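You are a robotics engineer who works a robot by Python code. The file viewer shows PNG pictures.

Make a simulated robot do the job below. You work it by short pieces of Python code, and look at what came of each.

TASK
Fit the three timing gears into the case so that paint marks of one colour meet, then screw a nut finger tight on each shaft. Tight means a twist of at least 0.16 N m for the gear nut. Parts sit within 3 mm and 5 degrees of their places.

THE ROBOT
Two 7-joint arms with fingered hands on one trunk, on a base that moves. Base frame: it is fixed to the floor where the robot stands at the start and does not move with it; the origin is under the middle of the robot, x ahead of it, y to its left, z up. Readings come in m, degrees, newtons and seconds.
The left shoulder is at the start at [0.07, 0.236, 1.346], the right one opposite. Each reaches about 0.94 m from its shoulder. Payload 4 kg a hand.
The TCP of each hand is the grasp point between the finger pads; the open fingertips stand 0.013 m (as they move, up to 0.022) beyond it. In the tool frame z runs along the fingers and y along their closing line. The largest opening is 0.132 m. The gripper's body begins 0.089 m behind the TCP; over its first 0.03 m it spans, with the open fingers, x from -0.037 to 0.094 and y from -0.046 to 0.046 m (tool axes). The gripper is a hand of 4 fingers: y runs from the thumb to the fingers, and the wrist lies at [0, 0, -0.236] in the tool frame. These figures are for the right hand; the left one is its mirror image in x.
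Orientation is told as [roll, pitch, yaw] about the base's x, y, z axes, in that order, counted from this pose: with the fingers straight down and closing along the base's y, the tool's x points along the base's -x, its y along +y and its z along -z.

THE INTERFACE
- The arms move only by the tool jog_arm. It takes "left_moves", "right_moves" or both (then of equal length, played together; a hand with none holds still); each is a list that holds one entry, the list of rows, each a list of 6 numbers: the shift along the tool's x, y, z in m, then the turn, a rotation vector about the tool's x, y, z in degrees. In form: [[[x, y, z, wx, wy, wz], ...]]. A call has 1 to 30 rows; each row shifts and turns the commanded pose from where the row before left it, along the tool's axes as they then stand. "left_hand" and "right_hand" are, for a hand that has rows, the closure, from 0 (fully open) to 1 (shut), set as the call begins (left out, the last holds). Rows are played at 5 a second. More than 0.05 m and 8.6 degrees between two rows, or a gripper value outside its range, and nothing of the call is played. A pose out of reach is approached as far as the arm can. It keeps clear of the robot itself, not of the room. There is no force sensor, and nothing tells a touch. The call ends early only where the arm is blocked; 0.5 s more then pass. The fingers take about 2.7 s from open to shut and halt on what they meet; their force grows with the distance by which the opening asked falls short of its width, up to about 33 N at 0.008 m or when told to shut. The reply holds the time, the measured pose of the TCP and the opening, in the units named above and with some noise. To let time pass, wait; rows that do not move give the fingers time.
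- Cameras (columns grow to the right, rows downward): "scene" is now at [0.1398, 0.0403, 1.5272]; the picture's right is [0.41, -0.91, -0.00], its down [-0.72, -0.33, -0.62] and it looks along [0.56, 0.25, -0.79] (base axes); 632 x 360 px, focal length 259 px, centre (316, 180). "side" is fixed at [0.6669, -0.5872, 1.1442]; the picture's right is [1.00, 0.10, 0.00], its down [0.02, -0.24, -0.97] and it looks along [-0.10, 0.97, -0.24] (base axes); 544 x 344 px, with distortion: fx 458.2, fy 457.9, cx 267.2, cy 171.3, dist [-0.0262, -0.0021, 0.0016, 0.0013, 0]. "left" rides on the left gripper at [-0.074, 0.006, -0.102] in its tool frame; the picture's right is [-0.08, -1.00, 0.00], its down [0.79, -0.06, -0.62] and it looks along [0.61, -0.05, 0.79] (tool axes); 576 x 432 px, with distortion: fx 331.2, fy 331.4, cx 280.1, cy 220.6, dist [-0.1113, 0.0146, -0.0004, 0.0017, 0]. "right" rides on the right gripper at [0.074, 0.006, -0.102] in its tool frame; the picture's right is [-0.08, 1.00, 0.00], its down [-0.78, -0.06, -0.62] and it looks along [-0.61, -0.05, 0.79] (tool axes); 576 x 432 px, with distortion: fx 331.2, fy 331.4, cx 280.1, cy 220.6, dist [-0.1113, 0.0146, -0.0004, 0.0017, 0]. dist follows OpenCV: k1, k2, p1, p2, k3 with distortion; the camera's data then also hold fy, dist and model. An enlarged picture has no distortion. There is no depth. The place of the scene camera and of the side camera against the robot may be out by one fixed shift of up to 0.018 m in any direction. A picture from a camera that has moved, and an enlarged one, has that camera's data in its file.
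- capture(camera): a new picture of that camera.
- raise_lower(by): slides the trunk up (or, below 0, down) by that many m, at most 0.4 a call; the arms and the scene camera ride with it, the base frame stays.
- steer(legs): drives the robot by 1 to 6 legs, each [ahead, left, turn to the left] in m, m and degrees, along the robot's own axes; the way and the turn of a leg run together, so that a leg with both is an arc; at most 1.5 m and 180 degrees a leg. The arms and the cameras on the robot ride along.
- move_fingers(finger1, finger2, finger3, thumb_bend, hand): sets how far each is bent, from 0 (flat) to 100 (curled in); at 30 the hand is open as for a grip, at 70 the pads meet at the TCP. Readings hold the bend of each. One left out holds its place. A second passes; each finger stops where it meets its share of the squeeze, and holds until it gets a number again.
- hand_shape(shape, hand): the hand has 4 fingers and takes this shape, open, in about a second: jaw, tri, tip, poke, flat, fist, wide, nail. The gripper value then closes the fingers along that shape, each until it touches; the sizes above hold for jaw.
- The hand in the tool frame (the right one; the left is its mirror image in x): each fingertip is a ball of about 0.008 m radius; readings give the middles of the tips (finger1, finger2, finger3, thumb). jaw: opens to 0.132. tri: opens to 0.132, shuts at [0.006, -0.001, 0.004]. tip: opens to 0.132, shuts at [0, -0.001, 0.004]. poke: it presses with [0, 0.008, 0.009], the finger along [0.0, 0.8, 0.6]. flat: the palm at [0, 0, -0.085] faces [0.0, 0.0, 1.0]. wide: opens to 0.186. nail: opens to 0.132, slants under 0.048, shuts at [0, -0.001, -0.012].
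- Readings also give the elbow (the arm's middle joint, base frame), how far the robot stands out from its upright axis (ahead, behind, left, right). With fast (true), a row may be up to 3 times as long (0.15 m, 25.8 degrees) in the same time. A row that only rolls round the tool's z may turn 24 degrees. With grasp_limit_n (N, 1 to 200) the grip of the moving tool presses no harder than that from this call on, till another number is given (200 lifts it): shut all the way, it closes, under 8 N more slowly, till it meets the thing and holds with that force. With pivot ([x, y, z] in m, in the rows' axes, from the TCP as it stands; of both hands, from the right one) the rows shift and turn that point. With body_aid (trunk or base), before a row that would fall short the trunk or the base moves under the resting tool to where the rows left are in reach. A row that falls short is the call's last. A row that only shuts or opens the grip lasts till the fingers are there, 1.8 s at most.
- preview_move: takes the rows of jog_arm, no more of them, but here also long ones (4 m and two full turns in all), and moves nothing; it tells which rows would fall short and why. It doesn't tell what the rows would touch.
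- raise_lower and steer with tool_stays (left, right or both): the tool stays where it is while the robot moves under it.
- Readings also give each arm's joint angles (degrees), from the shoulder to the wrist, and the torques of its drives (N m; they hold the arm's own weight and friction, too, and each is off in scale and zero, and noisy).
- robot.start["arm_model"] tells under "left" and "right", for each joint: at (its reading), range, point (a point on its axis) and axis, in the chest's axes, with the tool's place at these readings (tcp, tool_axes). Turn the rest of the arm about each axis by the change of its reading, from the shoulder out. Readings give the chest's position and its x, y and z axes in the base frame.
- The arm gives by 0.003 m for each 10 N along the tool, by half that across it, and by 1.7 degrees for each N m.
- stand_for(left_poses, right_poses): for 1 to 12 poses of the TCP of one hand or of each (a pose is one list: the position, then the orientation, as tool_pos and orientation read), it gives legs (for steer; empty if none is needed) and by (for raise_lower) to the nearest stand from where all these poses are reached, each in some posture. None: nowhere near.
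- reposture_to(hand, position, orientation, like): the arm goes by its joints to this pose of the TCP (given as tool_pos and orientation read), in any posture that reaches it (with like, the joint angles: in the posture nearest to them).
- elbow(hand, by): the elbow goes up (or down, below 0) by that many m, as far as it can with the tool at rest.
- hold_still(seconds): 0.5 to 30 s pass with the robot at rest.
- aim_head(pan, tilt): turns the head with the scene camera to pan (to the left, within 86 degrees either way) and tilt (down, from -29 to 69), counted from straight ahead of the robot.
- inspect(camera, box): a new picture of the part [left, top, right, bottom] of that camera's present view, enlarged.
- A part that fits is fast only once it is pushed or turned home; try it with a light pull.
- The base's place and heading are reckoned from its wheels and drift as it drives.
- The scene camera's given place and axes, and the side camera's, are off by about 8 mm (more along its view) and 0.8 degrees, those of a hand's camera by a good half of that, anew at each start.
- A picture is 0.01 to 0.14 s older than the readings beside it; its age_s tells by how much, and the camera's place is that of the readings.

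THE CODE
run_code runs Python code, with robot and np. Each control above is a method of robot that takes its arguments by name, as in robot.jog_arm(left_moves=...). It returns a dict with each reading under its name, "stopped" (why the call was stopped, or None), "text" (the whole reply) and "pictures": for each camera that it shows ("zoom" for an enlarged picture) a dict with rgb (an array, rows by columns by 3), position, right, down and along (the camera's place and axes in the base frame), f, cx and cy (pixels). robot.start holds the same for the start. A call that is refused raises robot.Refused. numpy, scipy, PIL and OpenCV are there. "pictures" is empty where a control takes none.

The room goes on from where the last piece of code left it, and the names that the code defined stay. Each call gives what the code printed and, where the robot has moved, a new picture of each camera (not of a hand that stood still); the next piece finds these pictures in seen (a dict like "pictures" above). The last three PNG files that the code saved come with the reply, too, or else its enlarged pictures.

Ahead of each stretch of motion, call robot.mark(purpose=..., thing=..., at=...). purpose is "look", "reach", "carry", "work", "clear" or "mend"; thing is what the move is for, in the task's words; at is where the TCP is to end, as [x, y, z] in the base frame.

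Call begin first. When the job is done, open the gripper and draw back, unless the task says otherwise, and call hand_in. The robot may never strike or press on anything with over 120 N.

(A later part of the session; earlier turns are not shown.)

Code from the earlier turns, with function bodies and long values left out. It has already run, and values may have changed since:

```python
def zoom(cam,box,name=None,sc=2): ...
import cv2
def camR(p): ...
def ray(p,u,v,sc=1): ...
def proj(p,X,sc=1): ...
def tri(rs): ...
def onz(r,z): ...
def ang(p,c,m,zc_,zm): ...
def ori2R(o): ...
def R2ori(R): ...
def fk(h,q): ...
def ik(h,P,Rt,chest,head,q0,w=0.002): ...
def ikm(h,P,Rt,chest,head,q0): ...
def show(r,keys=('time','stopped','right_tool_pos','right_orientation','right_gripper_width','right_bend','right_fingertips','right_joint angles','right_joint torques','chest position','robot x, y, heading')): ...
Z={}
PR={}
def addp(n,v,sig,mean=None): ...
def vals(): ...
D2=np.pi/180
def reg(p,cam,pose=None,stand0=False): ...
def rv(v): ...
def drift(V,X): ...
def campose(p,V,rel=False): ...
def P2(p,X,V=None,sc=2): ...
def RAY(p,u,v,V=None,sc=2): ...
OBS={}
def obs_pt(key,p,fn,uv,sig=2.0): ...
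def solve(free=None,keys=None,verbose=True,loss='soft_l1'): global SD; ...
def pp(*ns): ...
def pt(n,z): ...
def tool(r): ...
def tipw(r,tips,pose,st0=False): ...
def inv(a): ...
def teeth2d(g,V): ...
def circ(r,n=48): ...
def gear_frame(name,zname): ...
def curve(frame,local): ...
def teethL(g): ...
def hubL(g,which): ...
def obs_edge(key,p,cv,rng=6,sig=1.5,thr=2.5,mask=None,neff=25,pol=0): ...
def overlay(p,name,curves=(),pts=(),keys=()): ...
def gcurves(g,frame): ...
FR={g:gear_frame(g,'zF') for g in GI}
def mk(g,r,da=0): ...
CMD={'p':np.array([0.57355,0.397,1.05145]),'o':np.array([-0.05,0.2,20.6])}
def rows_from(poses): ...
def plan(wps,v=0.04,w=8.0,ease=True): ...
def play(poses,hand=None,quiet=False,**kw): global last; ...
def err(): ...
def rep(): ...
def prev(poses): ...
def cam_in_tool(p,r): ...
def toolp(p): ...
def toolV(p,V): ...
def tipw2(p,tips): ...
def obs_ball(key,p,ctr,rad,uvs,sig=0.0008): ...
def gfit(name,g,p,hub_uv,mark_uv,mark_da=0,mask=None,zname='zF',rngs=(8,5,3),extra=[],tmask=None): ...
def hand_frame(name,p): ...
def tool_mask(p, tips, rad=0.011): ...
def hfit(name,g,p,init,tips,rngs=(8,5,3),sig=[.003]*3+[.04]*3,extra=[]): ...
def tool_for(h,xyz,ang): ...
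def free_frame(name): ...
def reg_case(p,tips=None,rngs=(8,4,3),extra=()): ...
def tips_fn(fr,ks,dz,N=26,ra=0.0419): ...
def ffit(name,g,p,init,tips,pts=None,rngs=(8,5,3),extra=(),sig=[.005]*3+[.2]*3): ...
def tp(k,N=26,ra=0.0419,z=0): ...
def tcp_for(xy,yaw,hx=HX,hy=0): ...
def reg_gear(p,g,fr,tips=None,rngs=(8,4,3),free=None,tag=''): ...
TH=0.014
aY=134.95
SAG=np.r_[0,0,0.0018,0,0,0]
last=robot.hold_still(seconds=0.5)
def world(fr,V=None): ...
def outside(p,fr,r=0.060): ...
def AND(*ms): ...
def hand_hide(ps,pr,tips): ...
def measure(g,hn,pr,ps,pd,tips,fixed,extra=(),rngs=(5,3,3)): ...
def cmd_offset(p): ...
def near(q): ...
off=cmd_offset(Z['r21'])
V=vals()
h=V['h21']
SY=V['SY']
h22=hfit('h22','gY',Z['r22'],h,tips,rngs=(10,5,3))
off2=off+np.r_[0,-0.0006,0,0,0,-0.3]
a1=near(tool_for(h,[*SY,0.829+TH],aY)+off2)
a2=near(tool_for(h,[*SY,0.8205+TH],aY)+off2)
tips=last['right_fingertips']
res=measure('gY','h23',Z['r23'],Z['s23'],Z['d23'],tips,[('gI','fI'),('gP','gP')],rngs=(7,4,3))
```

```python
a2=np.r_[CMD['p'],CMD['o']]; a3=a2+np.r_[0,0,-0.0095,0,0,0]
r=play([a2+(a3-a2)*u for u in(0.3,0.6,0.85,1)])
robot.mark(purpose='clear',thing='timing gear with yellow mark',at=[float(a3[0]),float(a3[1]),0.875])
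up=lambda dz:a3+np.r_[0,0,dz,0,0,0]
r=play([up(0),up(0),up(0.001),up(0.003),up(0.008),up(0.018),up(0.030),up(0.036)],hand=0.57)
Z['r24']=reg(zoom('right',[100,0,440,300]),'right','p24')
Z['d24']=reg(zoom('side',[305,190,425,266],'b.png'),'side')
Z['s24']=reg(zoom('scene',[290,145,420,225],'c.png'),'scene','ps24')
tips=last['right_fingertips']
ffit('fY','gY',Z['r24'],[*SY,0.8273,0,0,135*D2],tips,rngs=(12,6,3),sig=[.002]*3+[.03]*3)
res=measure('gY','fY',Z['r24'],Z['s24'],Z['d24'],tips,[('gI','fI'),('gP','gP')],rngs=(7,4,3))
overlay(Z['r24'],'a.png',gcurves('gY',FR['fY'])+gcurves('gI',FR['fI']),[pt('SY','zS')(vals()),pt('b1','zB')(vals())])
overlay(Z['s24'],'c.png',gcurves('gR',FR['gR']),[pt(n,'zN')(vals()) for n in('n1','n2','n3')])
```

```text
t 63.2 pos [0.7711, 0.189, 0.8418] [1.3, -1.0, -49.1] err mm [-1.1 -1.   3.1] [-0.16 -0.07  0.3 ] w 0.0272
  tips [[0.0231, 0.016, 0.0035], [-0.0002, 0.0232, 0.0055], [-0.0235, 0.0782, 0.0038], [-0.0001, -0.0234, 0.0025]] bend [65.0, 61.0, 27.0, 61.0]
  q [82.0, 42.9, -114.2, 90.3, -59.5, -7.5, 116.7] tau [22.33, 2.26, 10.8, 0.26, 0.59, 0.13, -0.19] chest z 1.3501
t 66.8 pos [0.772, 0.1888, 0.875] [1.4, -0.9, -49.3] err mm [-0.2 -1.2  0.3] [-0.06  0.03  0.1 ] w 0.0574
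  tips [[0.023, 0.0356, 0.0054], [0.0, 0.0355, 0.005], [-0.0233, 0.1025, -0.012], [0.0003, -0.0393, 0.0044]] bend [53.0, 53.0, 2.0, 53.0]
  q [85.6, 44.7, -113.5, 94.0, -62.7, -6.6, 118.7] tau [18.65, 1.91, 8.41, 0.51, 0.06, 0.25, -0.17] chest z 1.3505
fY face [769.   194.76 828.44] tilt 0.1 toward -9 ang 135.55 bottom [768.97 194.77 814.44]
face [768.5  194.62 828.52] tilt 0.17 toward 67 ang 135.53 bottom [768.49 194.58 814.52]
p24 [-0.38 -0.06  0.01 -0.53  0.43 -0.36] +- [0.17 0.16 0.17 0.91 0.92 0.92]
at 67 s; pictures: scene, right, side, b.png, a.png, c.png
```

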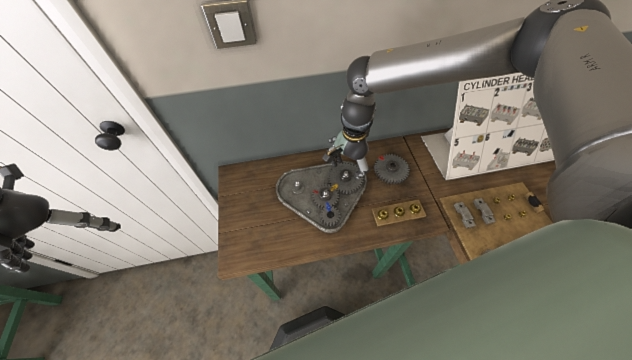

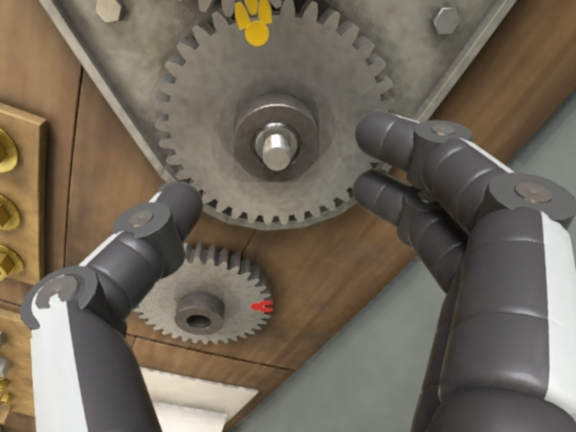

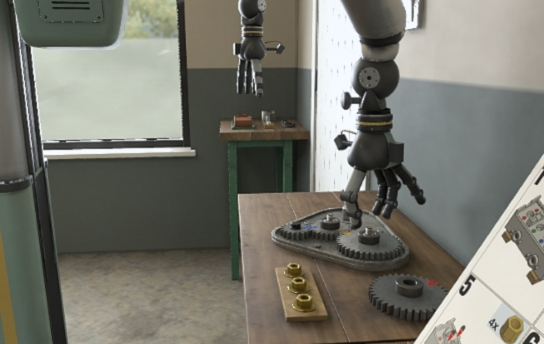

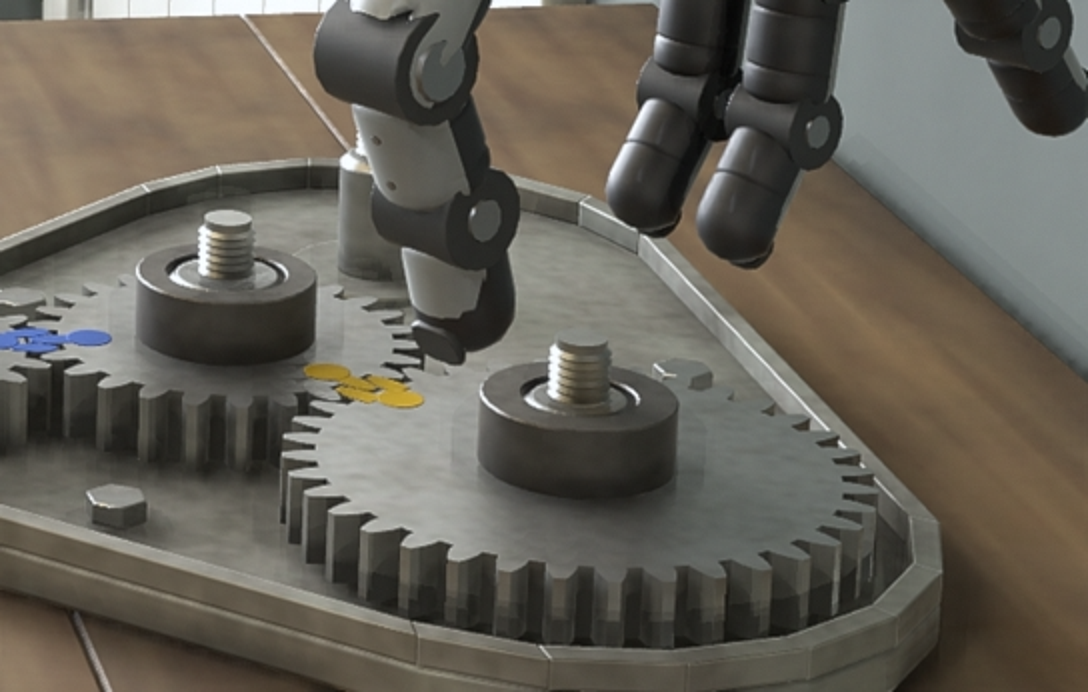

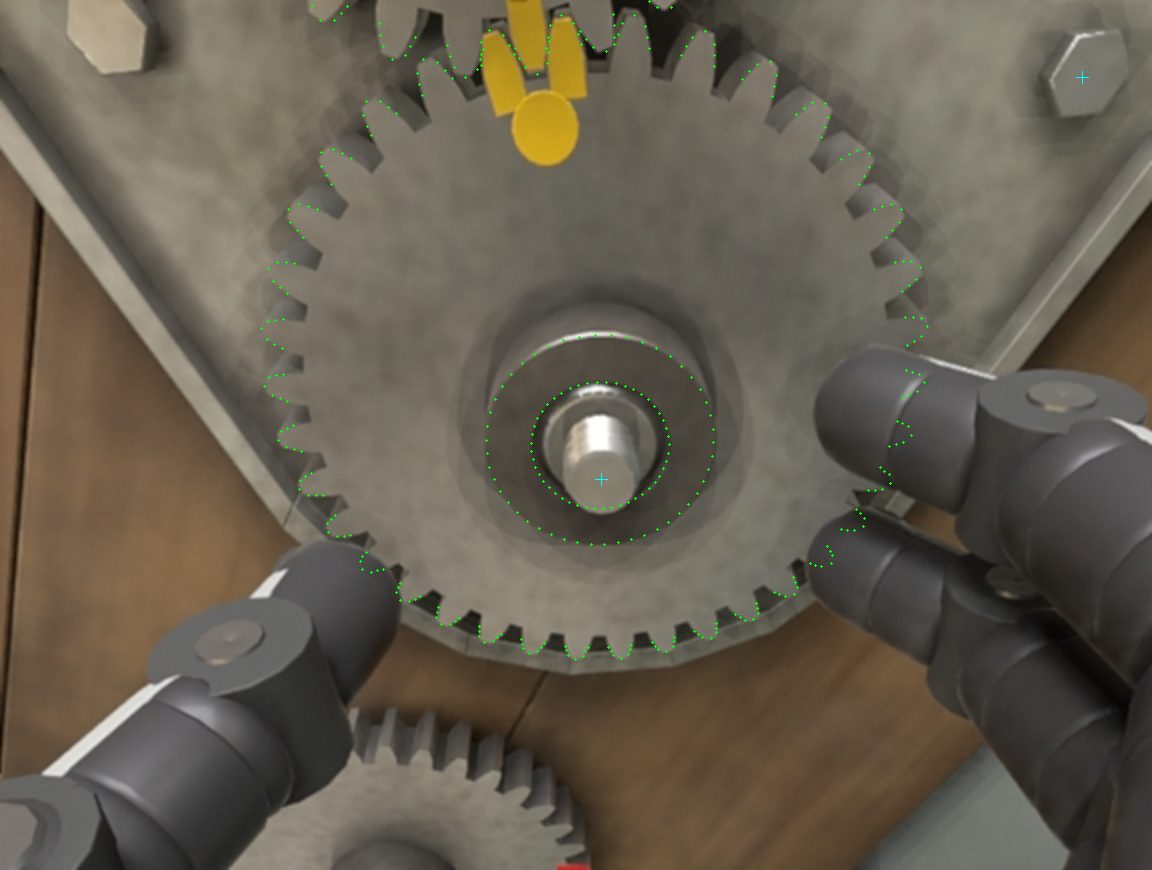

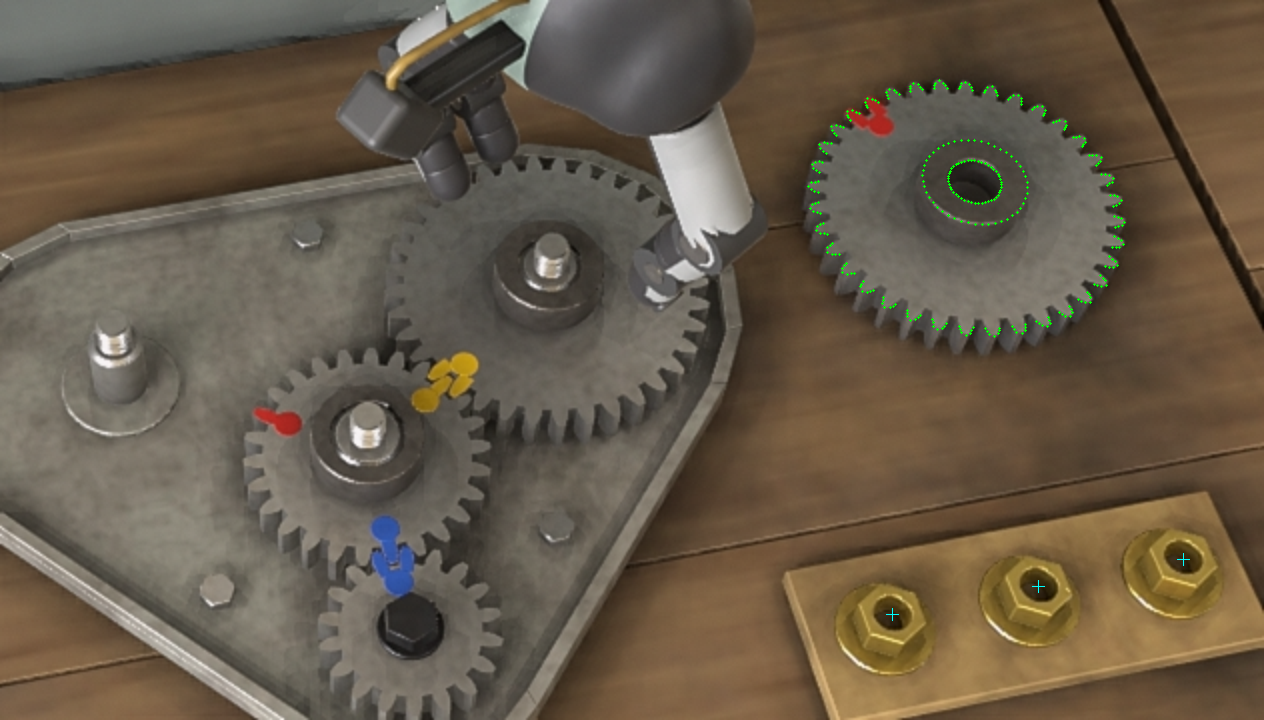

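```python
Z['d24b']=reg(zoom('side',[310,205,400,262]),'side')
p=Z['d24b']; V=vals()
def flat(xy,z,ang): return lambda V:(rv([0,0,ang*D2]),np.r_[xy,z])
overlay(p,'a.png',gcurves('gY',flat(SY,0.8272,135.5))+gcurves('gI',FR['fI']),[pt('SY','zS')(V),pt('SI','zS')(V)])
overlay(p,'b.png',gcurves('gY',FR['fY'])+gcurves('gI',FR['fI']),[pt('SY','zS')(V),pt('SI','zS')(V)])
```

```text
at 67 s; pictures: a.png, b.png
```

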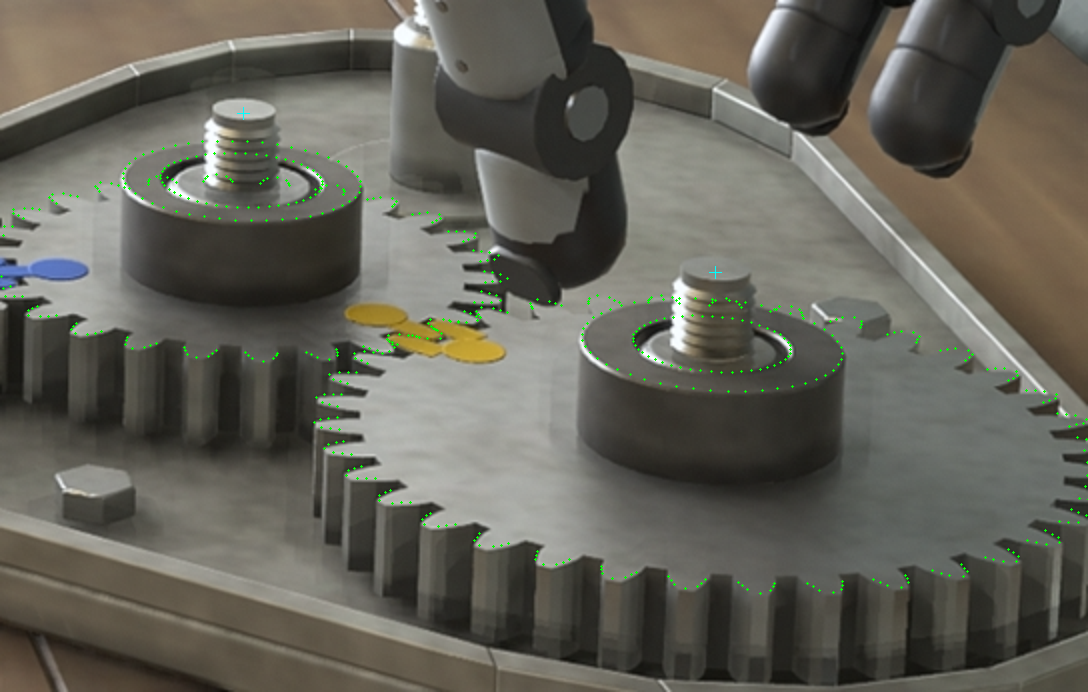

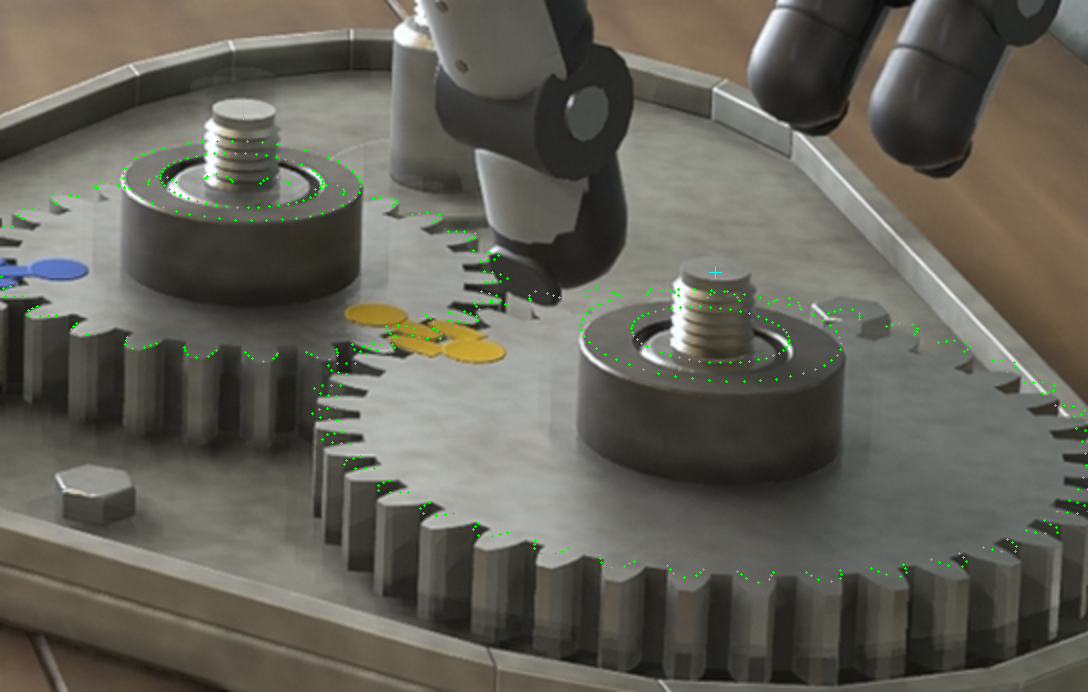

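```python
PR['fY'][0]=np.r_[SY,0.8272,0,0,135.5*D2]; PR['fY'][1]=PR['fY'][0].copy(); PR['fY'][2]=np.array([3e-4,3e-4,2e-4,.003,.003,.02])
for k in [k for k in OBS if 'p24' in k and 'ps24' not in k or k.endswith('.fY')]: OBS.pop(k)
solve(free=['p24'],keys=[k for k in OBS if k.startswith('e.fY.')],verbose=False)
res=measure('gY','fY',Z['r24'],Z['s24'],Z['d24b'],tips,[('gI','fI'),('gP','gP')],rngs=(4,3,3))
obs_edge('e.s24.gR',Z['s24'],curve(FR['gR'],teethL('gR')),rng=3,sig=1.0)
solve(); pp('fY','gR','p24')
gr=PR['gR'][0]; yaw=8; T=tcp_for(gr,yaw,0.0068)
robot.mark(purpose='reach',thing='timing gear with red mark',at=[float(T[0]),float(T[1]),0.829])
ps=plan([[0.79,0.13,0.877,-25],[T[0]-0.002,T[1]+0.012,0.866,yaw-3],[*T,0.85,yaw],[*T,0.834,yaw]],v=0.02,w=7); prev(ps)
r=play(ps)
Z['d25']=reg(zoom('side',[350,245,470,325],'b.png'),'side')
Z['r25']=reg(zoom('right',[110,0,440,290],'a.png'),'right','p25')
reg_gear(Z['r25'],'gR',FR['gR'],last['right_fingertips'],rngs=(14,8,4,3))
overlay(Z['r25'],'a.png',gcurves('gR',FR['gR'])); pp('p25')
```

```text
face [768.88 194.21 827.  ] tilt 0.04 toward -55 ang 135.49 bottom [768.87 194.22 813.  ]
p24 [-0.04 -0.41 -1.15  0.05  0.32 -0.99] +- [0.15 0.15 0.16 0.9  0.9  0.86]
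iters 2 rms>1.3: {'r1a.SI.zS': 1.4}
fY [ 768.89  194.25  827.14    0.62    0.28 2365.49] +- [0.18 0.18 0.16 1.37 1.3  1.25]
gR [808.52  37.06 615.31] +- [0.31 0.28 1.41]
p24 [-0.01 -0.39 -1.05  0.14  0.34 -0.66] +- [0.18 0.18 0.18 0.91 0.92 0.87]
11 rows: every row is in reach
right fingertips at the last pose, as now bent (base frame): [[0.788, 0.07, 0.829], [0.811, 0.074, 0.829], [0.825, 0.142, 0.846], [0.822, -0.001, 0.83]]
t 69.5 pos [0.8181, 0.0375, 0.834] [0.2, -0.1, 8.0] err mm [ 2.9 -0.5  0. ] [ 0.2 -0.1  0. ] w 0.0574
  tips [[0.023, 0.0356, 0.0054], [0.0, 0.0355, 0.005], [-0.0233, 0.1025, -0.012], [0.0003, -0.0393, 0.0044]] bend [53.0, 53.0, 2.0, 53.0]
  q [85.9, 55.2, -123.8, 81.5, -52.6, 2.8, 40.6] tau [17.96, 2.95, 7.42, -0.24, -0.03, 0.12, -0.09] chest z 1.3512
p25 [ 0.44 -0.79 -0.79 -0.91  0.22 -0.2 ] +- [0.11 0.12 0.13 0.9  0.87 0.58]
at 70 s; pictures: scene, right, side, b.png, a.png
```

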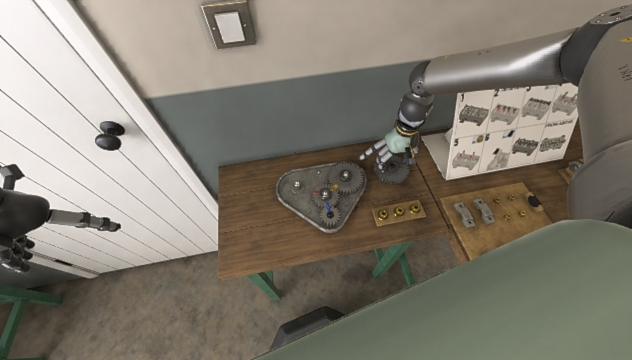

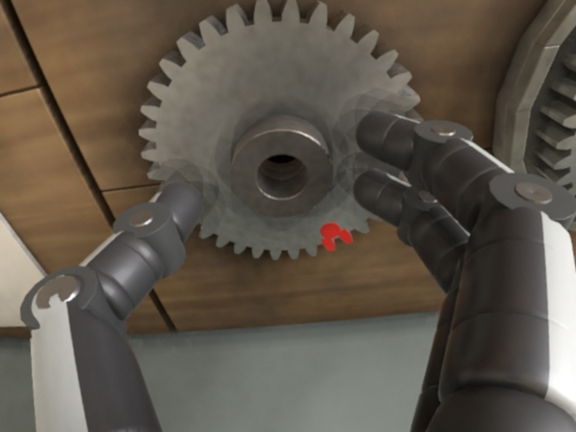

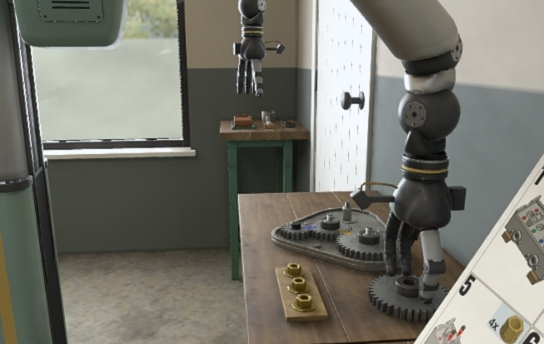

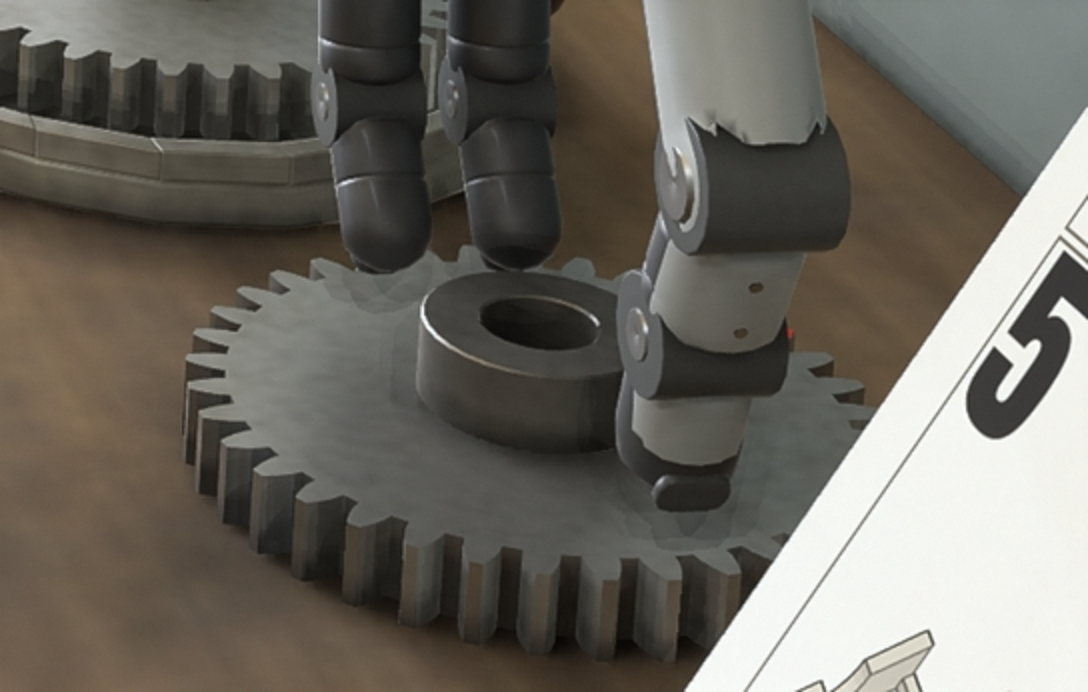

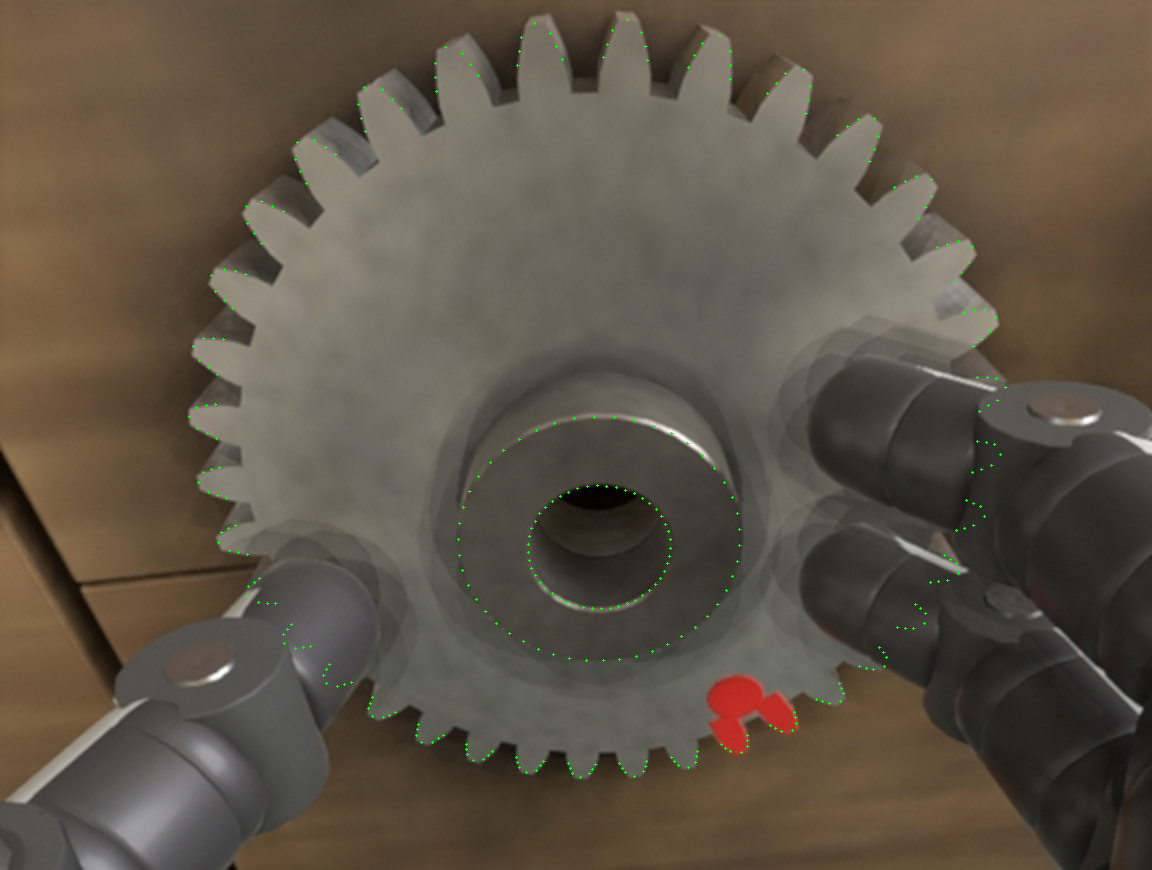

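```python
solve(); V=vals(); t,R=toolV(Z['r25'],V); gt=R.T@(np.r_[V['gR'][:2],V['zF']]-t); print('gear in tool',gt,t)
d=R@(gt-np.array([0.0068,0,0.0142])); print(d); assert np.linalg.norm(d)<0.009
tg=np.r_[CMD['p'][:2]+0.45*d[:2],0.8282]
r=play(plan([[*tg,yaw]],v=0.003))
q=np.r_[CMD['p'],CMD['o']]
r=play([q],hand=1.0)
last=robot.hold_still(seconds=1.2); rep()
Z['r26']=reg(zoom('right',[110,0,440,290]),'right','p26')
a0=(np.degrees(V['gR'][2])-yaw-180)*D2
h26=hfit('h26','gR',Z['r26'],[0.0065,0.0003,0.0137,0,0,a0],last['right_fingertips'],rngs=(14,8,5,3))
overlay(Z['r26'],'a.png',gcurves('gR',FR['h26']))
```

```text
iters 1 rms>1.3: {'r1a.SI.zS': 1.4}
gear in tool [0.0082 0.0018 0.0195] [0.8166 0.0367 0.835 ]
[-0.0016  0.0016 -0.0053]
t 70.2 pos [0.8163, 0.0381, 0.8291] [0.2, -0.1, 8.0] err mm [ 1.8 -0.6  0.9] [ 0.2 -0.1  0. ] w 0.0574
  tips [[0.023, 0.0356, 0.0054], [0.0, 0.0355, 0.005], [-0.0233, 0.1025, -0.012], [0.0003, -0.0393, 0.0044]] bend [53.0, 53.0, 2.0, 53.0]
  q [85.1, 54.8, -123.7, 81.2, -51.9, 2.5, 40.8] tau [17.69, 3.4, 7.48, -0.22, -0.06, 0.18, -0.11] chest z 1.3512
t 71.3 pos [0.8161, 0.0378, 0.8296] [0.1, -0.1, 8.0] err mm [ 1.6 -0.9  1.4] [ 0.1 -0.1  0. ] w 0.0332
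  tips [[0.0227, 0.0254, 0.0053], [0.0, 0.025, 0.0066], [-0.0233, 0.1025, -0.012], [-0.0004, -0.0268, 0.0041]] bend [60.0, 59.0, 2.0, 60.0]
  q [85.2, 54.8, -123.7, 81.2, -52.0, 2.5, 40.9] tau [17.21, 2.33, 7.07, -0.21, -0.07, 0.25, -0.08] chest z 1.3512
t 72.5 pos [0.816, 0.0371, 0.8295] [0.1, -0.2, 7.8] err mm [ 1.5 -1.6  1.3] [ 0.1 -0.2 -0.2] w 0.0273
  tips [[0.0236, 0.0181, 0.0049], [-0.0006, 0.0239, 0.005], [-0.0233, 0.0909, -0.0027], [-0.0003, -0.0223, 0.0025]] bend [64.0, 61.0, 13.0, 62.0]
  q [85.1, 54.9, -123.7, 81.2, -51.9, 2.5, 41.0] tau [17.55, 2.04, 7.97, 0.44, 0.35, 0.69, -0.3] chest z 1.3511
h26 in hand mm [ 7.1   1.15 13.63] deg [   0.32    0.4  -151.73] +- [0.06 0.04 0.11] [0.16 0.2  0.05]
at 72 s; pictures: scene, right, side, a.png
```

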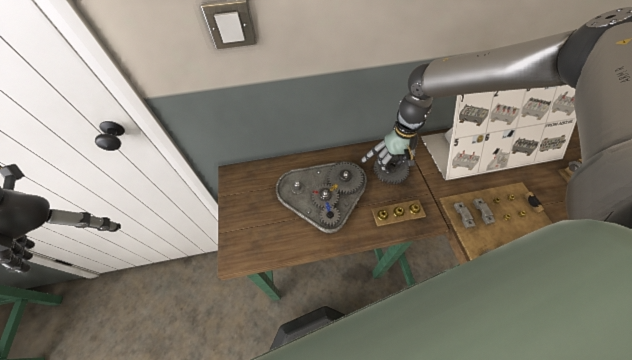

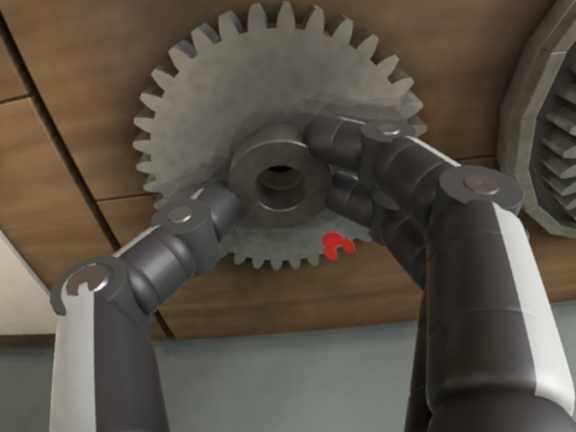

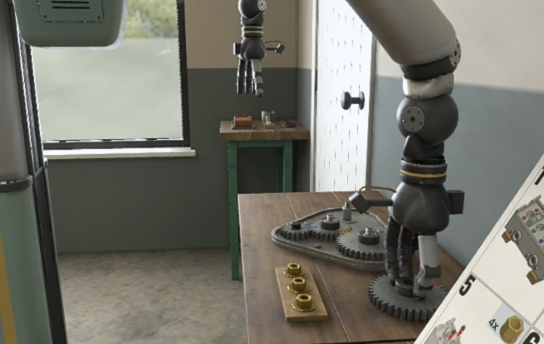

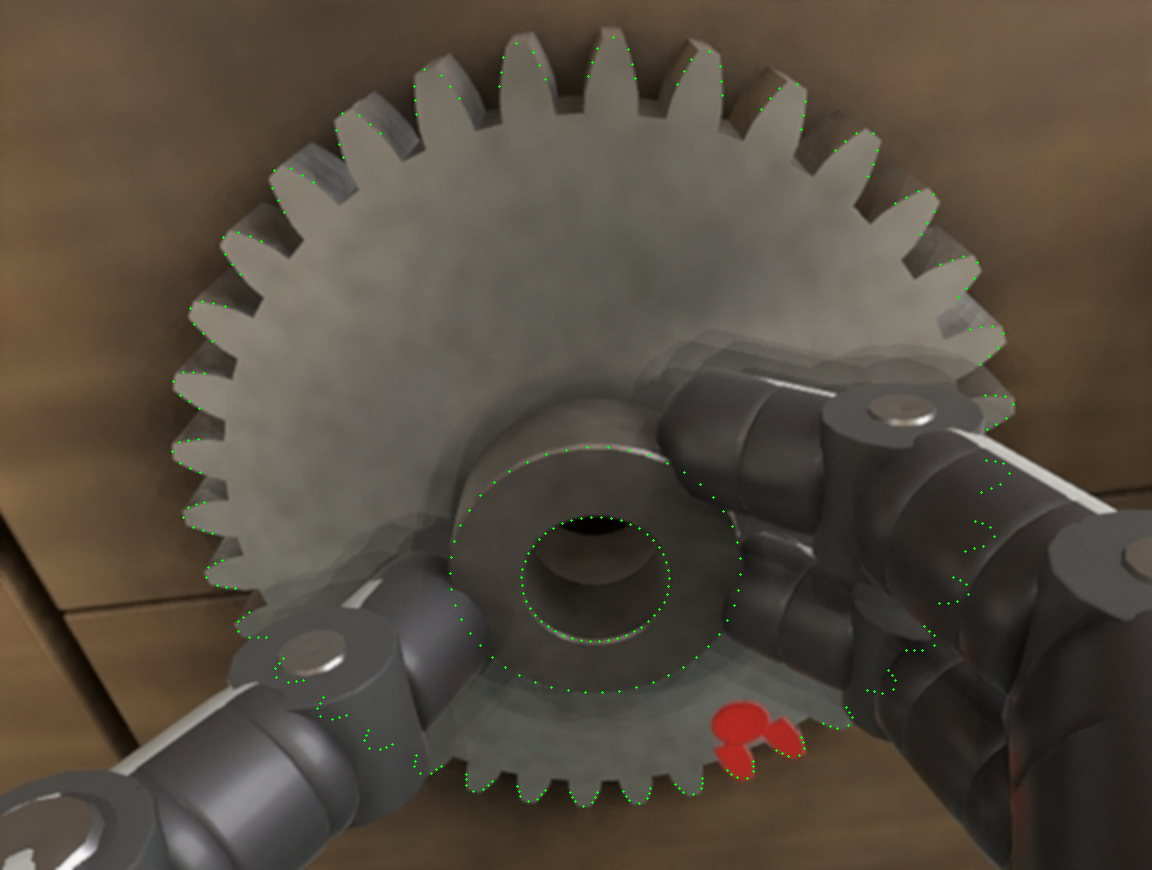

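```python
SR=vals()['SR']
robot.mark(purpose='carry',thing='timing gear with red mark',at=[float(SR[0]),float(SR[1]),0.842])
r=play(plan([[*CMD['p'][:2],0.853,yaw]],v=0.005))
Z['r27']=reg(zoom('right',[110,0,440,290]),'right','p27')
h27=hfit('h27','gR',Z['r27'],h26,last['right_fingertips'],rngs=(14,8,5,3))
overlay(Z['r27'],'a.png',gcurves('gR',FR['h27']))
V=vals(); SI=V['SI']; lineR=np.degrees(np.arctan2(*(V['fI'][:2]-SR)[::-1]))%360
ired=np.degrees(V['fI'][5])+17*360/26; dlt=(ired-(lineR-180)+180)%360-180; aR=lineR-dlt*26/36; print(lineR,ired,aR)
top=tool_for(h27,[*SR,0.866+TH],aR)+SAG; top[5]%=360; print(top)
```

```text
t 74.8 pos [0.8151, 0.0384, 0.8534] [0.3, -0.1, 7.9] err mm [ 0.6 -0.3  0.4] [ 0.3 -0.1 -0.1] w 0.0273
  tips [[0.0236, 0.0181, 0.0049], [-0.0006, 0.0239, 0.005], [-0.0229, 0.0783, 0.0034], [-0.0003, -0.0223, 0.0025]] bend [64.0, 61.0, 27.0, 62.0]
  q [88.1, 56.9, -122.7, 84.7, -55.3, 1.8, 41.4] tau [20.89, 1.91, 10.51, -0.26, 0.0, 0.22, -0.11] chest z 1.3511
h27 in hand mm [ 7.12  1.06 14.26] deg [   1.26    1.35 -150.55] +- [0.06 0.04 0.11] [0.16 0.19 0.05]
245.5914420041774 425.34782150921546 245.76739013942773
[  0.7351   0.3419   0.8961   1.1942  -0.6466 216.3167]
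at 75 s; pictures: scene, right, side, a.png
```

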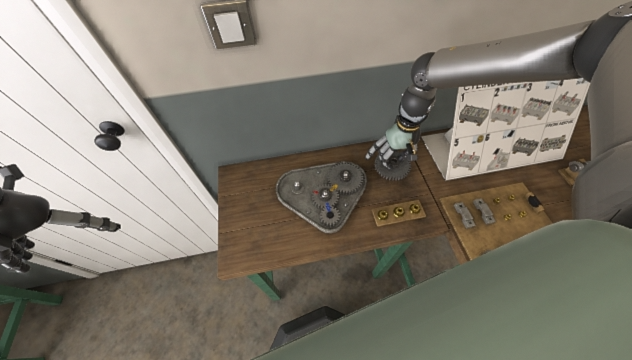

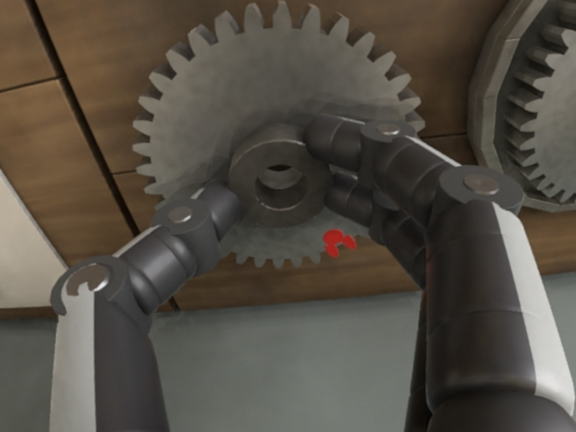

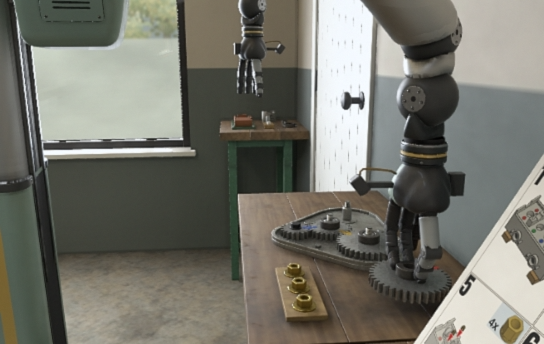

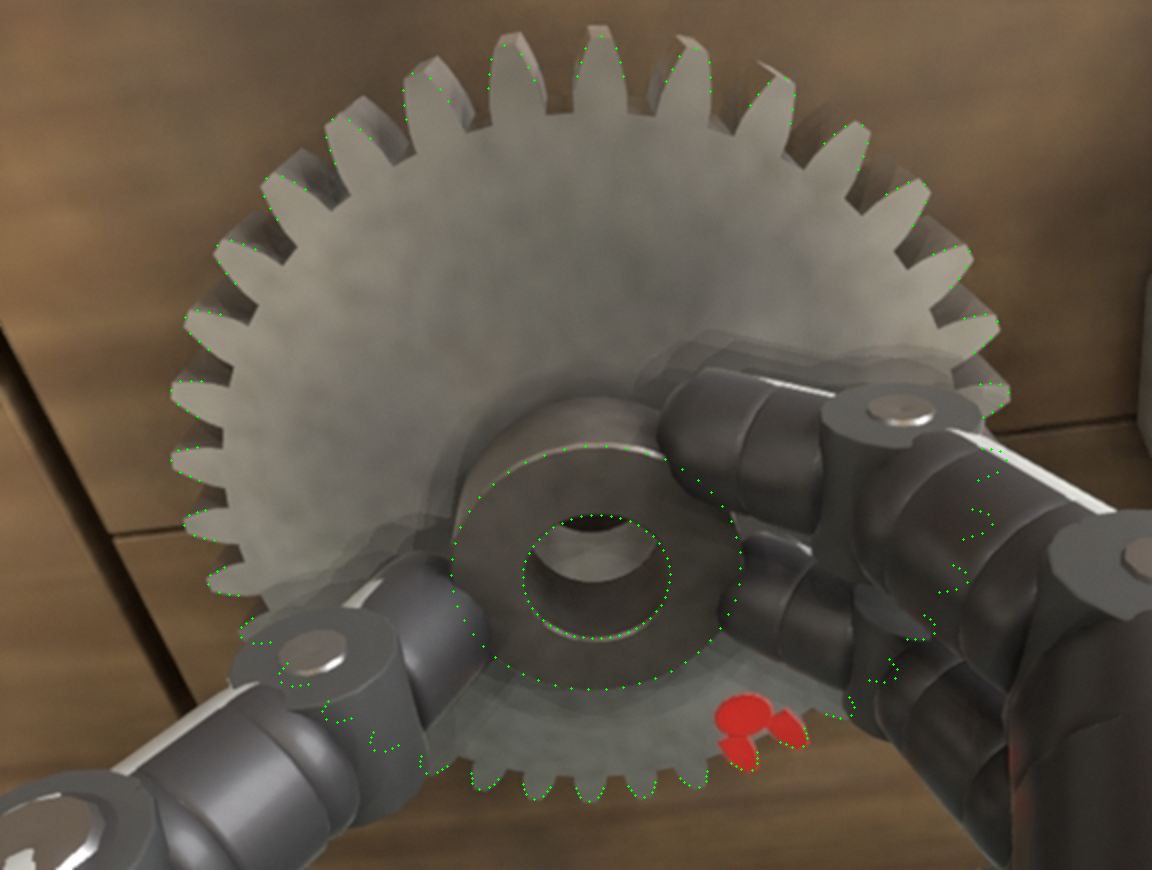

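```python
low=near(tool_for(h27,[*SR,0.856+TH],aR)); low[5]=top[5]
w1=np.r_[0.811,0.052,0.880,0.2,0,22]; w2=np.r_[0.795,0.11,0.896,0.4,-0.1,58]; w3=np.r_[top[0]+0.005,top[1]-0.022,0.896,1.1,-0.6,200]; top2=top.copy(); top2[2]=0.893
ps=plan([w1,w2,w3,top2,low+np.r_[0,0,0.001,0,0,0]],v=0.022,w=8.3); prev(ps)
r=play(ps)
last=robot.hold_still(seconds=0.5); rep()
Z['r28']=reg(zoom('right',[100,0,440,380]),'right','p28')
Z['d28']=reg(zoom('side',[290,170,410,246],'b.png'),'side')
Z['s28']=reg(zoom('scene',[250,145,380,230],'c.png'),'scene','ps28')
tips=last['right_fingertips']
h28=hfit('h28','gR',Z['r28'],h27,tips,rngs=(8,5,3))
res=measure('gR','h28',Z['r28'],Z['s28'],Z['d28'],tips,[('gI','fI'),('gP','gP'),('gY','fY')],rngs=(6,4,3))
print('offset',(res[4][:2]-SR)*1000)
overlay(Z['r28'],'a.png',gcurves('gR',FR['h28'])+gcurves('gI',FR['fI'])+[curve(FR['gP'],teethL('gP'))],[pt('SR','zS')(vals()),pt('b2','zB')(vals())])
overlay(Z['d28'],'b.png',gcurves('gR',FR['h28']),[pt('SR','zW')(vals()),pt('SI','zS')(vals())])
overlay(Z['s28'],'c.png',gcurves('gR',FR['h28'])+gcurves('gI',FR['fI']))
```

```text
27 rows: every row is in reach
right fingertips at the last pose, as now bent (base frame): [[0.765, 0.341, 0.881], [0.75, 0.322, 0.881], [0.763, 0.265, 0.884], [0.722, 0.359, 0.882]]
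t 80.7 pos [0.7359, 0.3418, 0.885] [1.5, -0.6, -143.8] err mm [ 0.8 -0.1 -0.3] [ 0.31  0.05 -0.12] w 0.0268
  tips [[0.0236, 0.0181, 0.0049], [-0.0006, 0.0239, 0.005], [-0.0229, 0.0783, 0.0034], [-0.0003, -0.0223, 0.0025]] bend [64.0, 61.0, 27.0, 62.0]
  q [95.6, 16.3, -128.7, 87.8, -54.5, 6.1, -123.9] tau [26.63, 2.33, 10.14, -1.45, -0.15, 0.19, -0.16] chest z 1.3513
t 81.2 pos [0.7354, 0.3422, 0.8852] [1.2, -0.6, -143.7] err mm [ 0.3  0.3 -0.1] [ 0.01  0.05 -0.02] w 0.0268
  tips [[0.0236, 0.0181, 0.0049], [-0.0006, 0.0239, 0.005], [-0.0229, 0.0783, 0.0034], [-0.0003, -0.0223, 0.0025]] bend [64.0, 61.0, 27.0, 62.0]
  q [95.6, 16.5, -128.6, 87.9, -54.3, 6.2, -124.1] tau [26.48, 2.32, 9.88, -1.67, -0.21, 0.08, -0.09] chest z 1.3512
h28 in hand mm [ 7.09  0.91 14.61] deg [   1.56    1.62 -150.06] +- [0.1  0.06 0.17] [0.22 0.24 0.07]
face [740.13 345.6  870.66] tilt 0.25 toward -93 ang 246.29 bottom [740.13 345.66 856.66]
p28 [-0.39 -0.16 -0.61  0.22  0.46  0.12] +- [0.15 0.16 0.14 0.78 0.71 0.71]
offset [-1.3502  0.735 ]
at 81 s; pictures: scene, right, side, a.png, b.png, c.png
```

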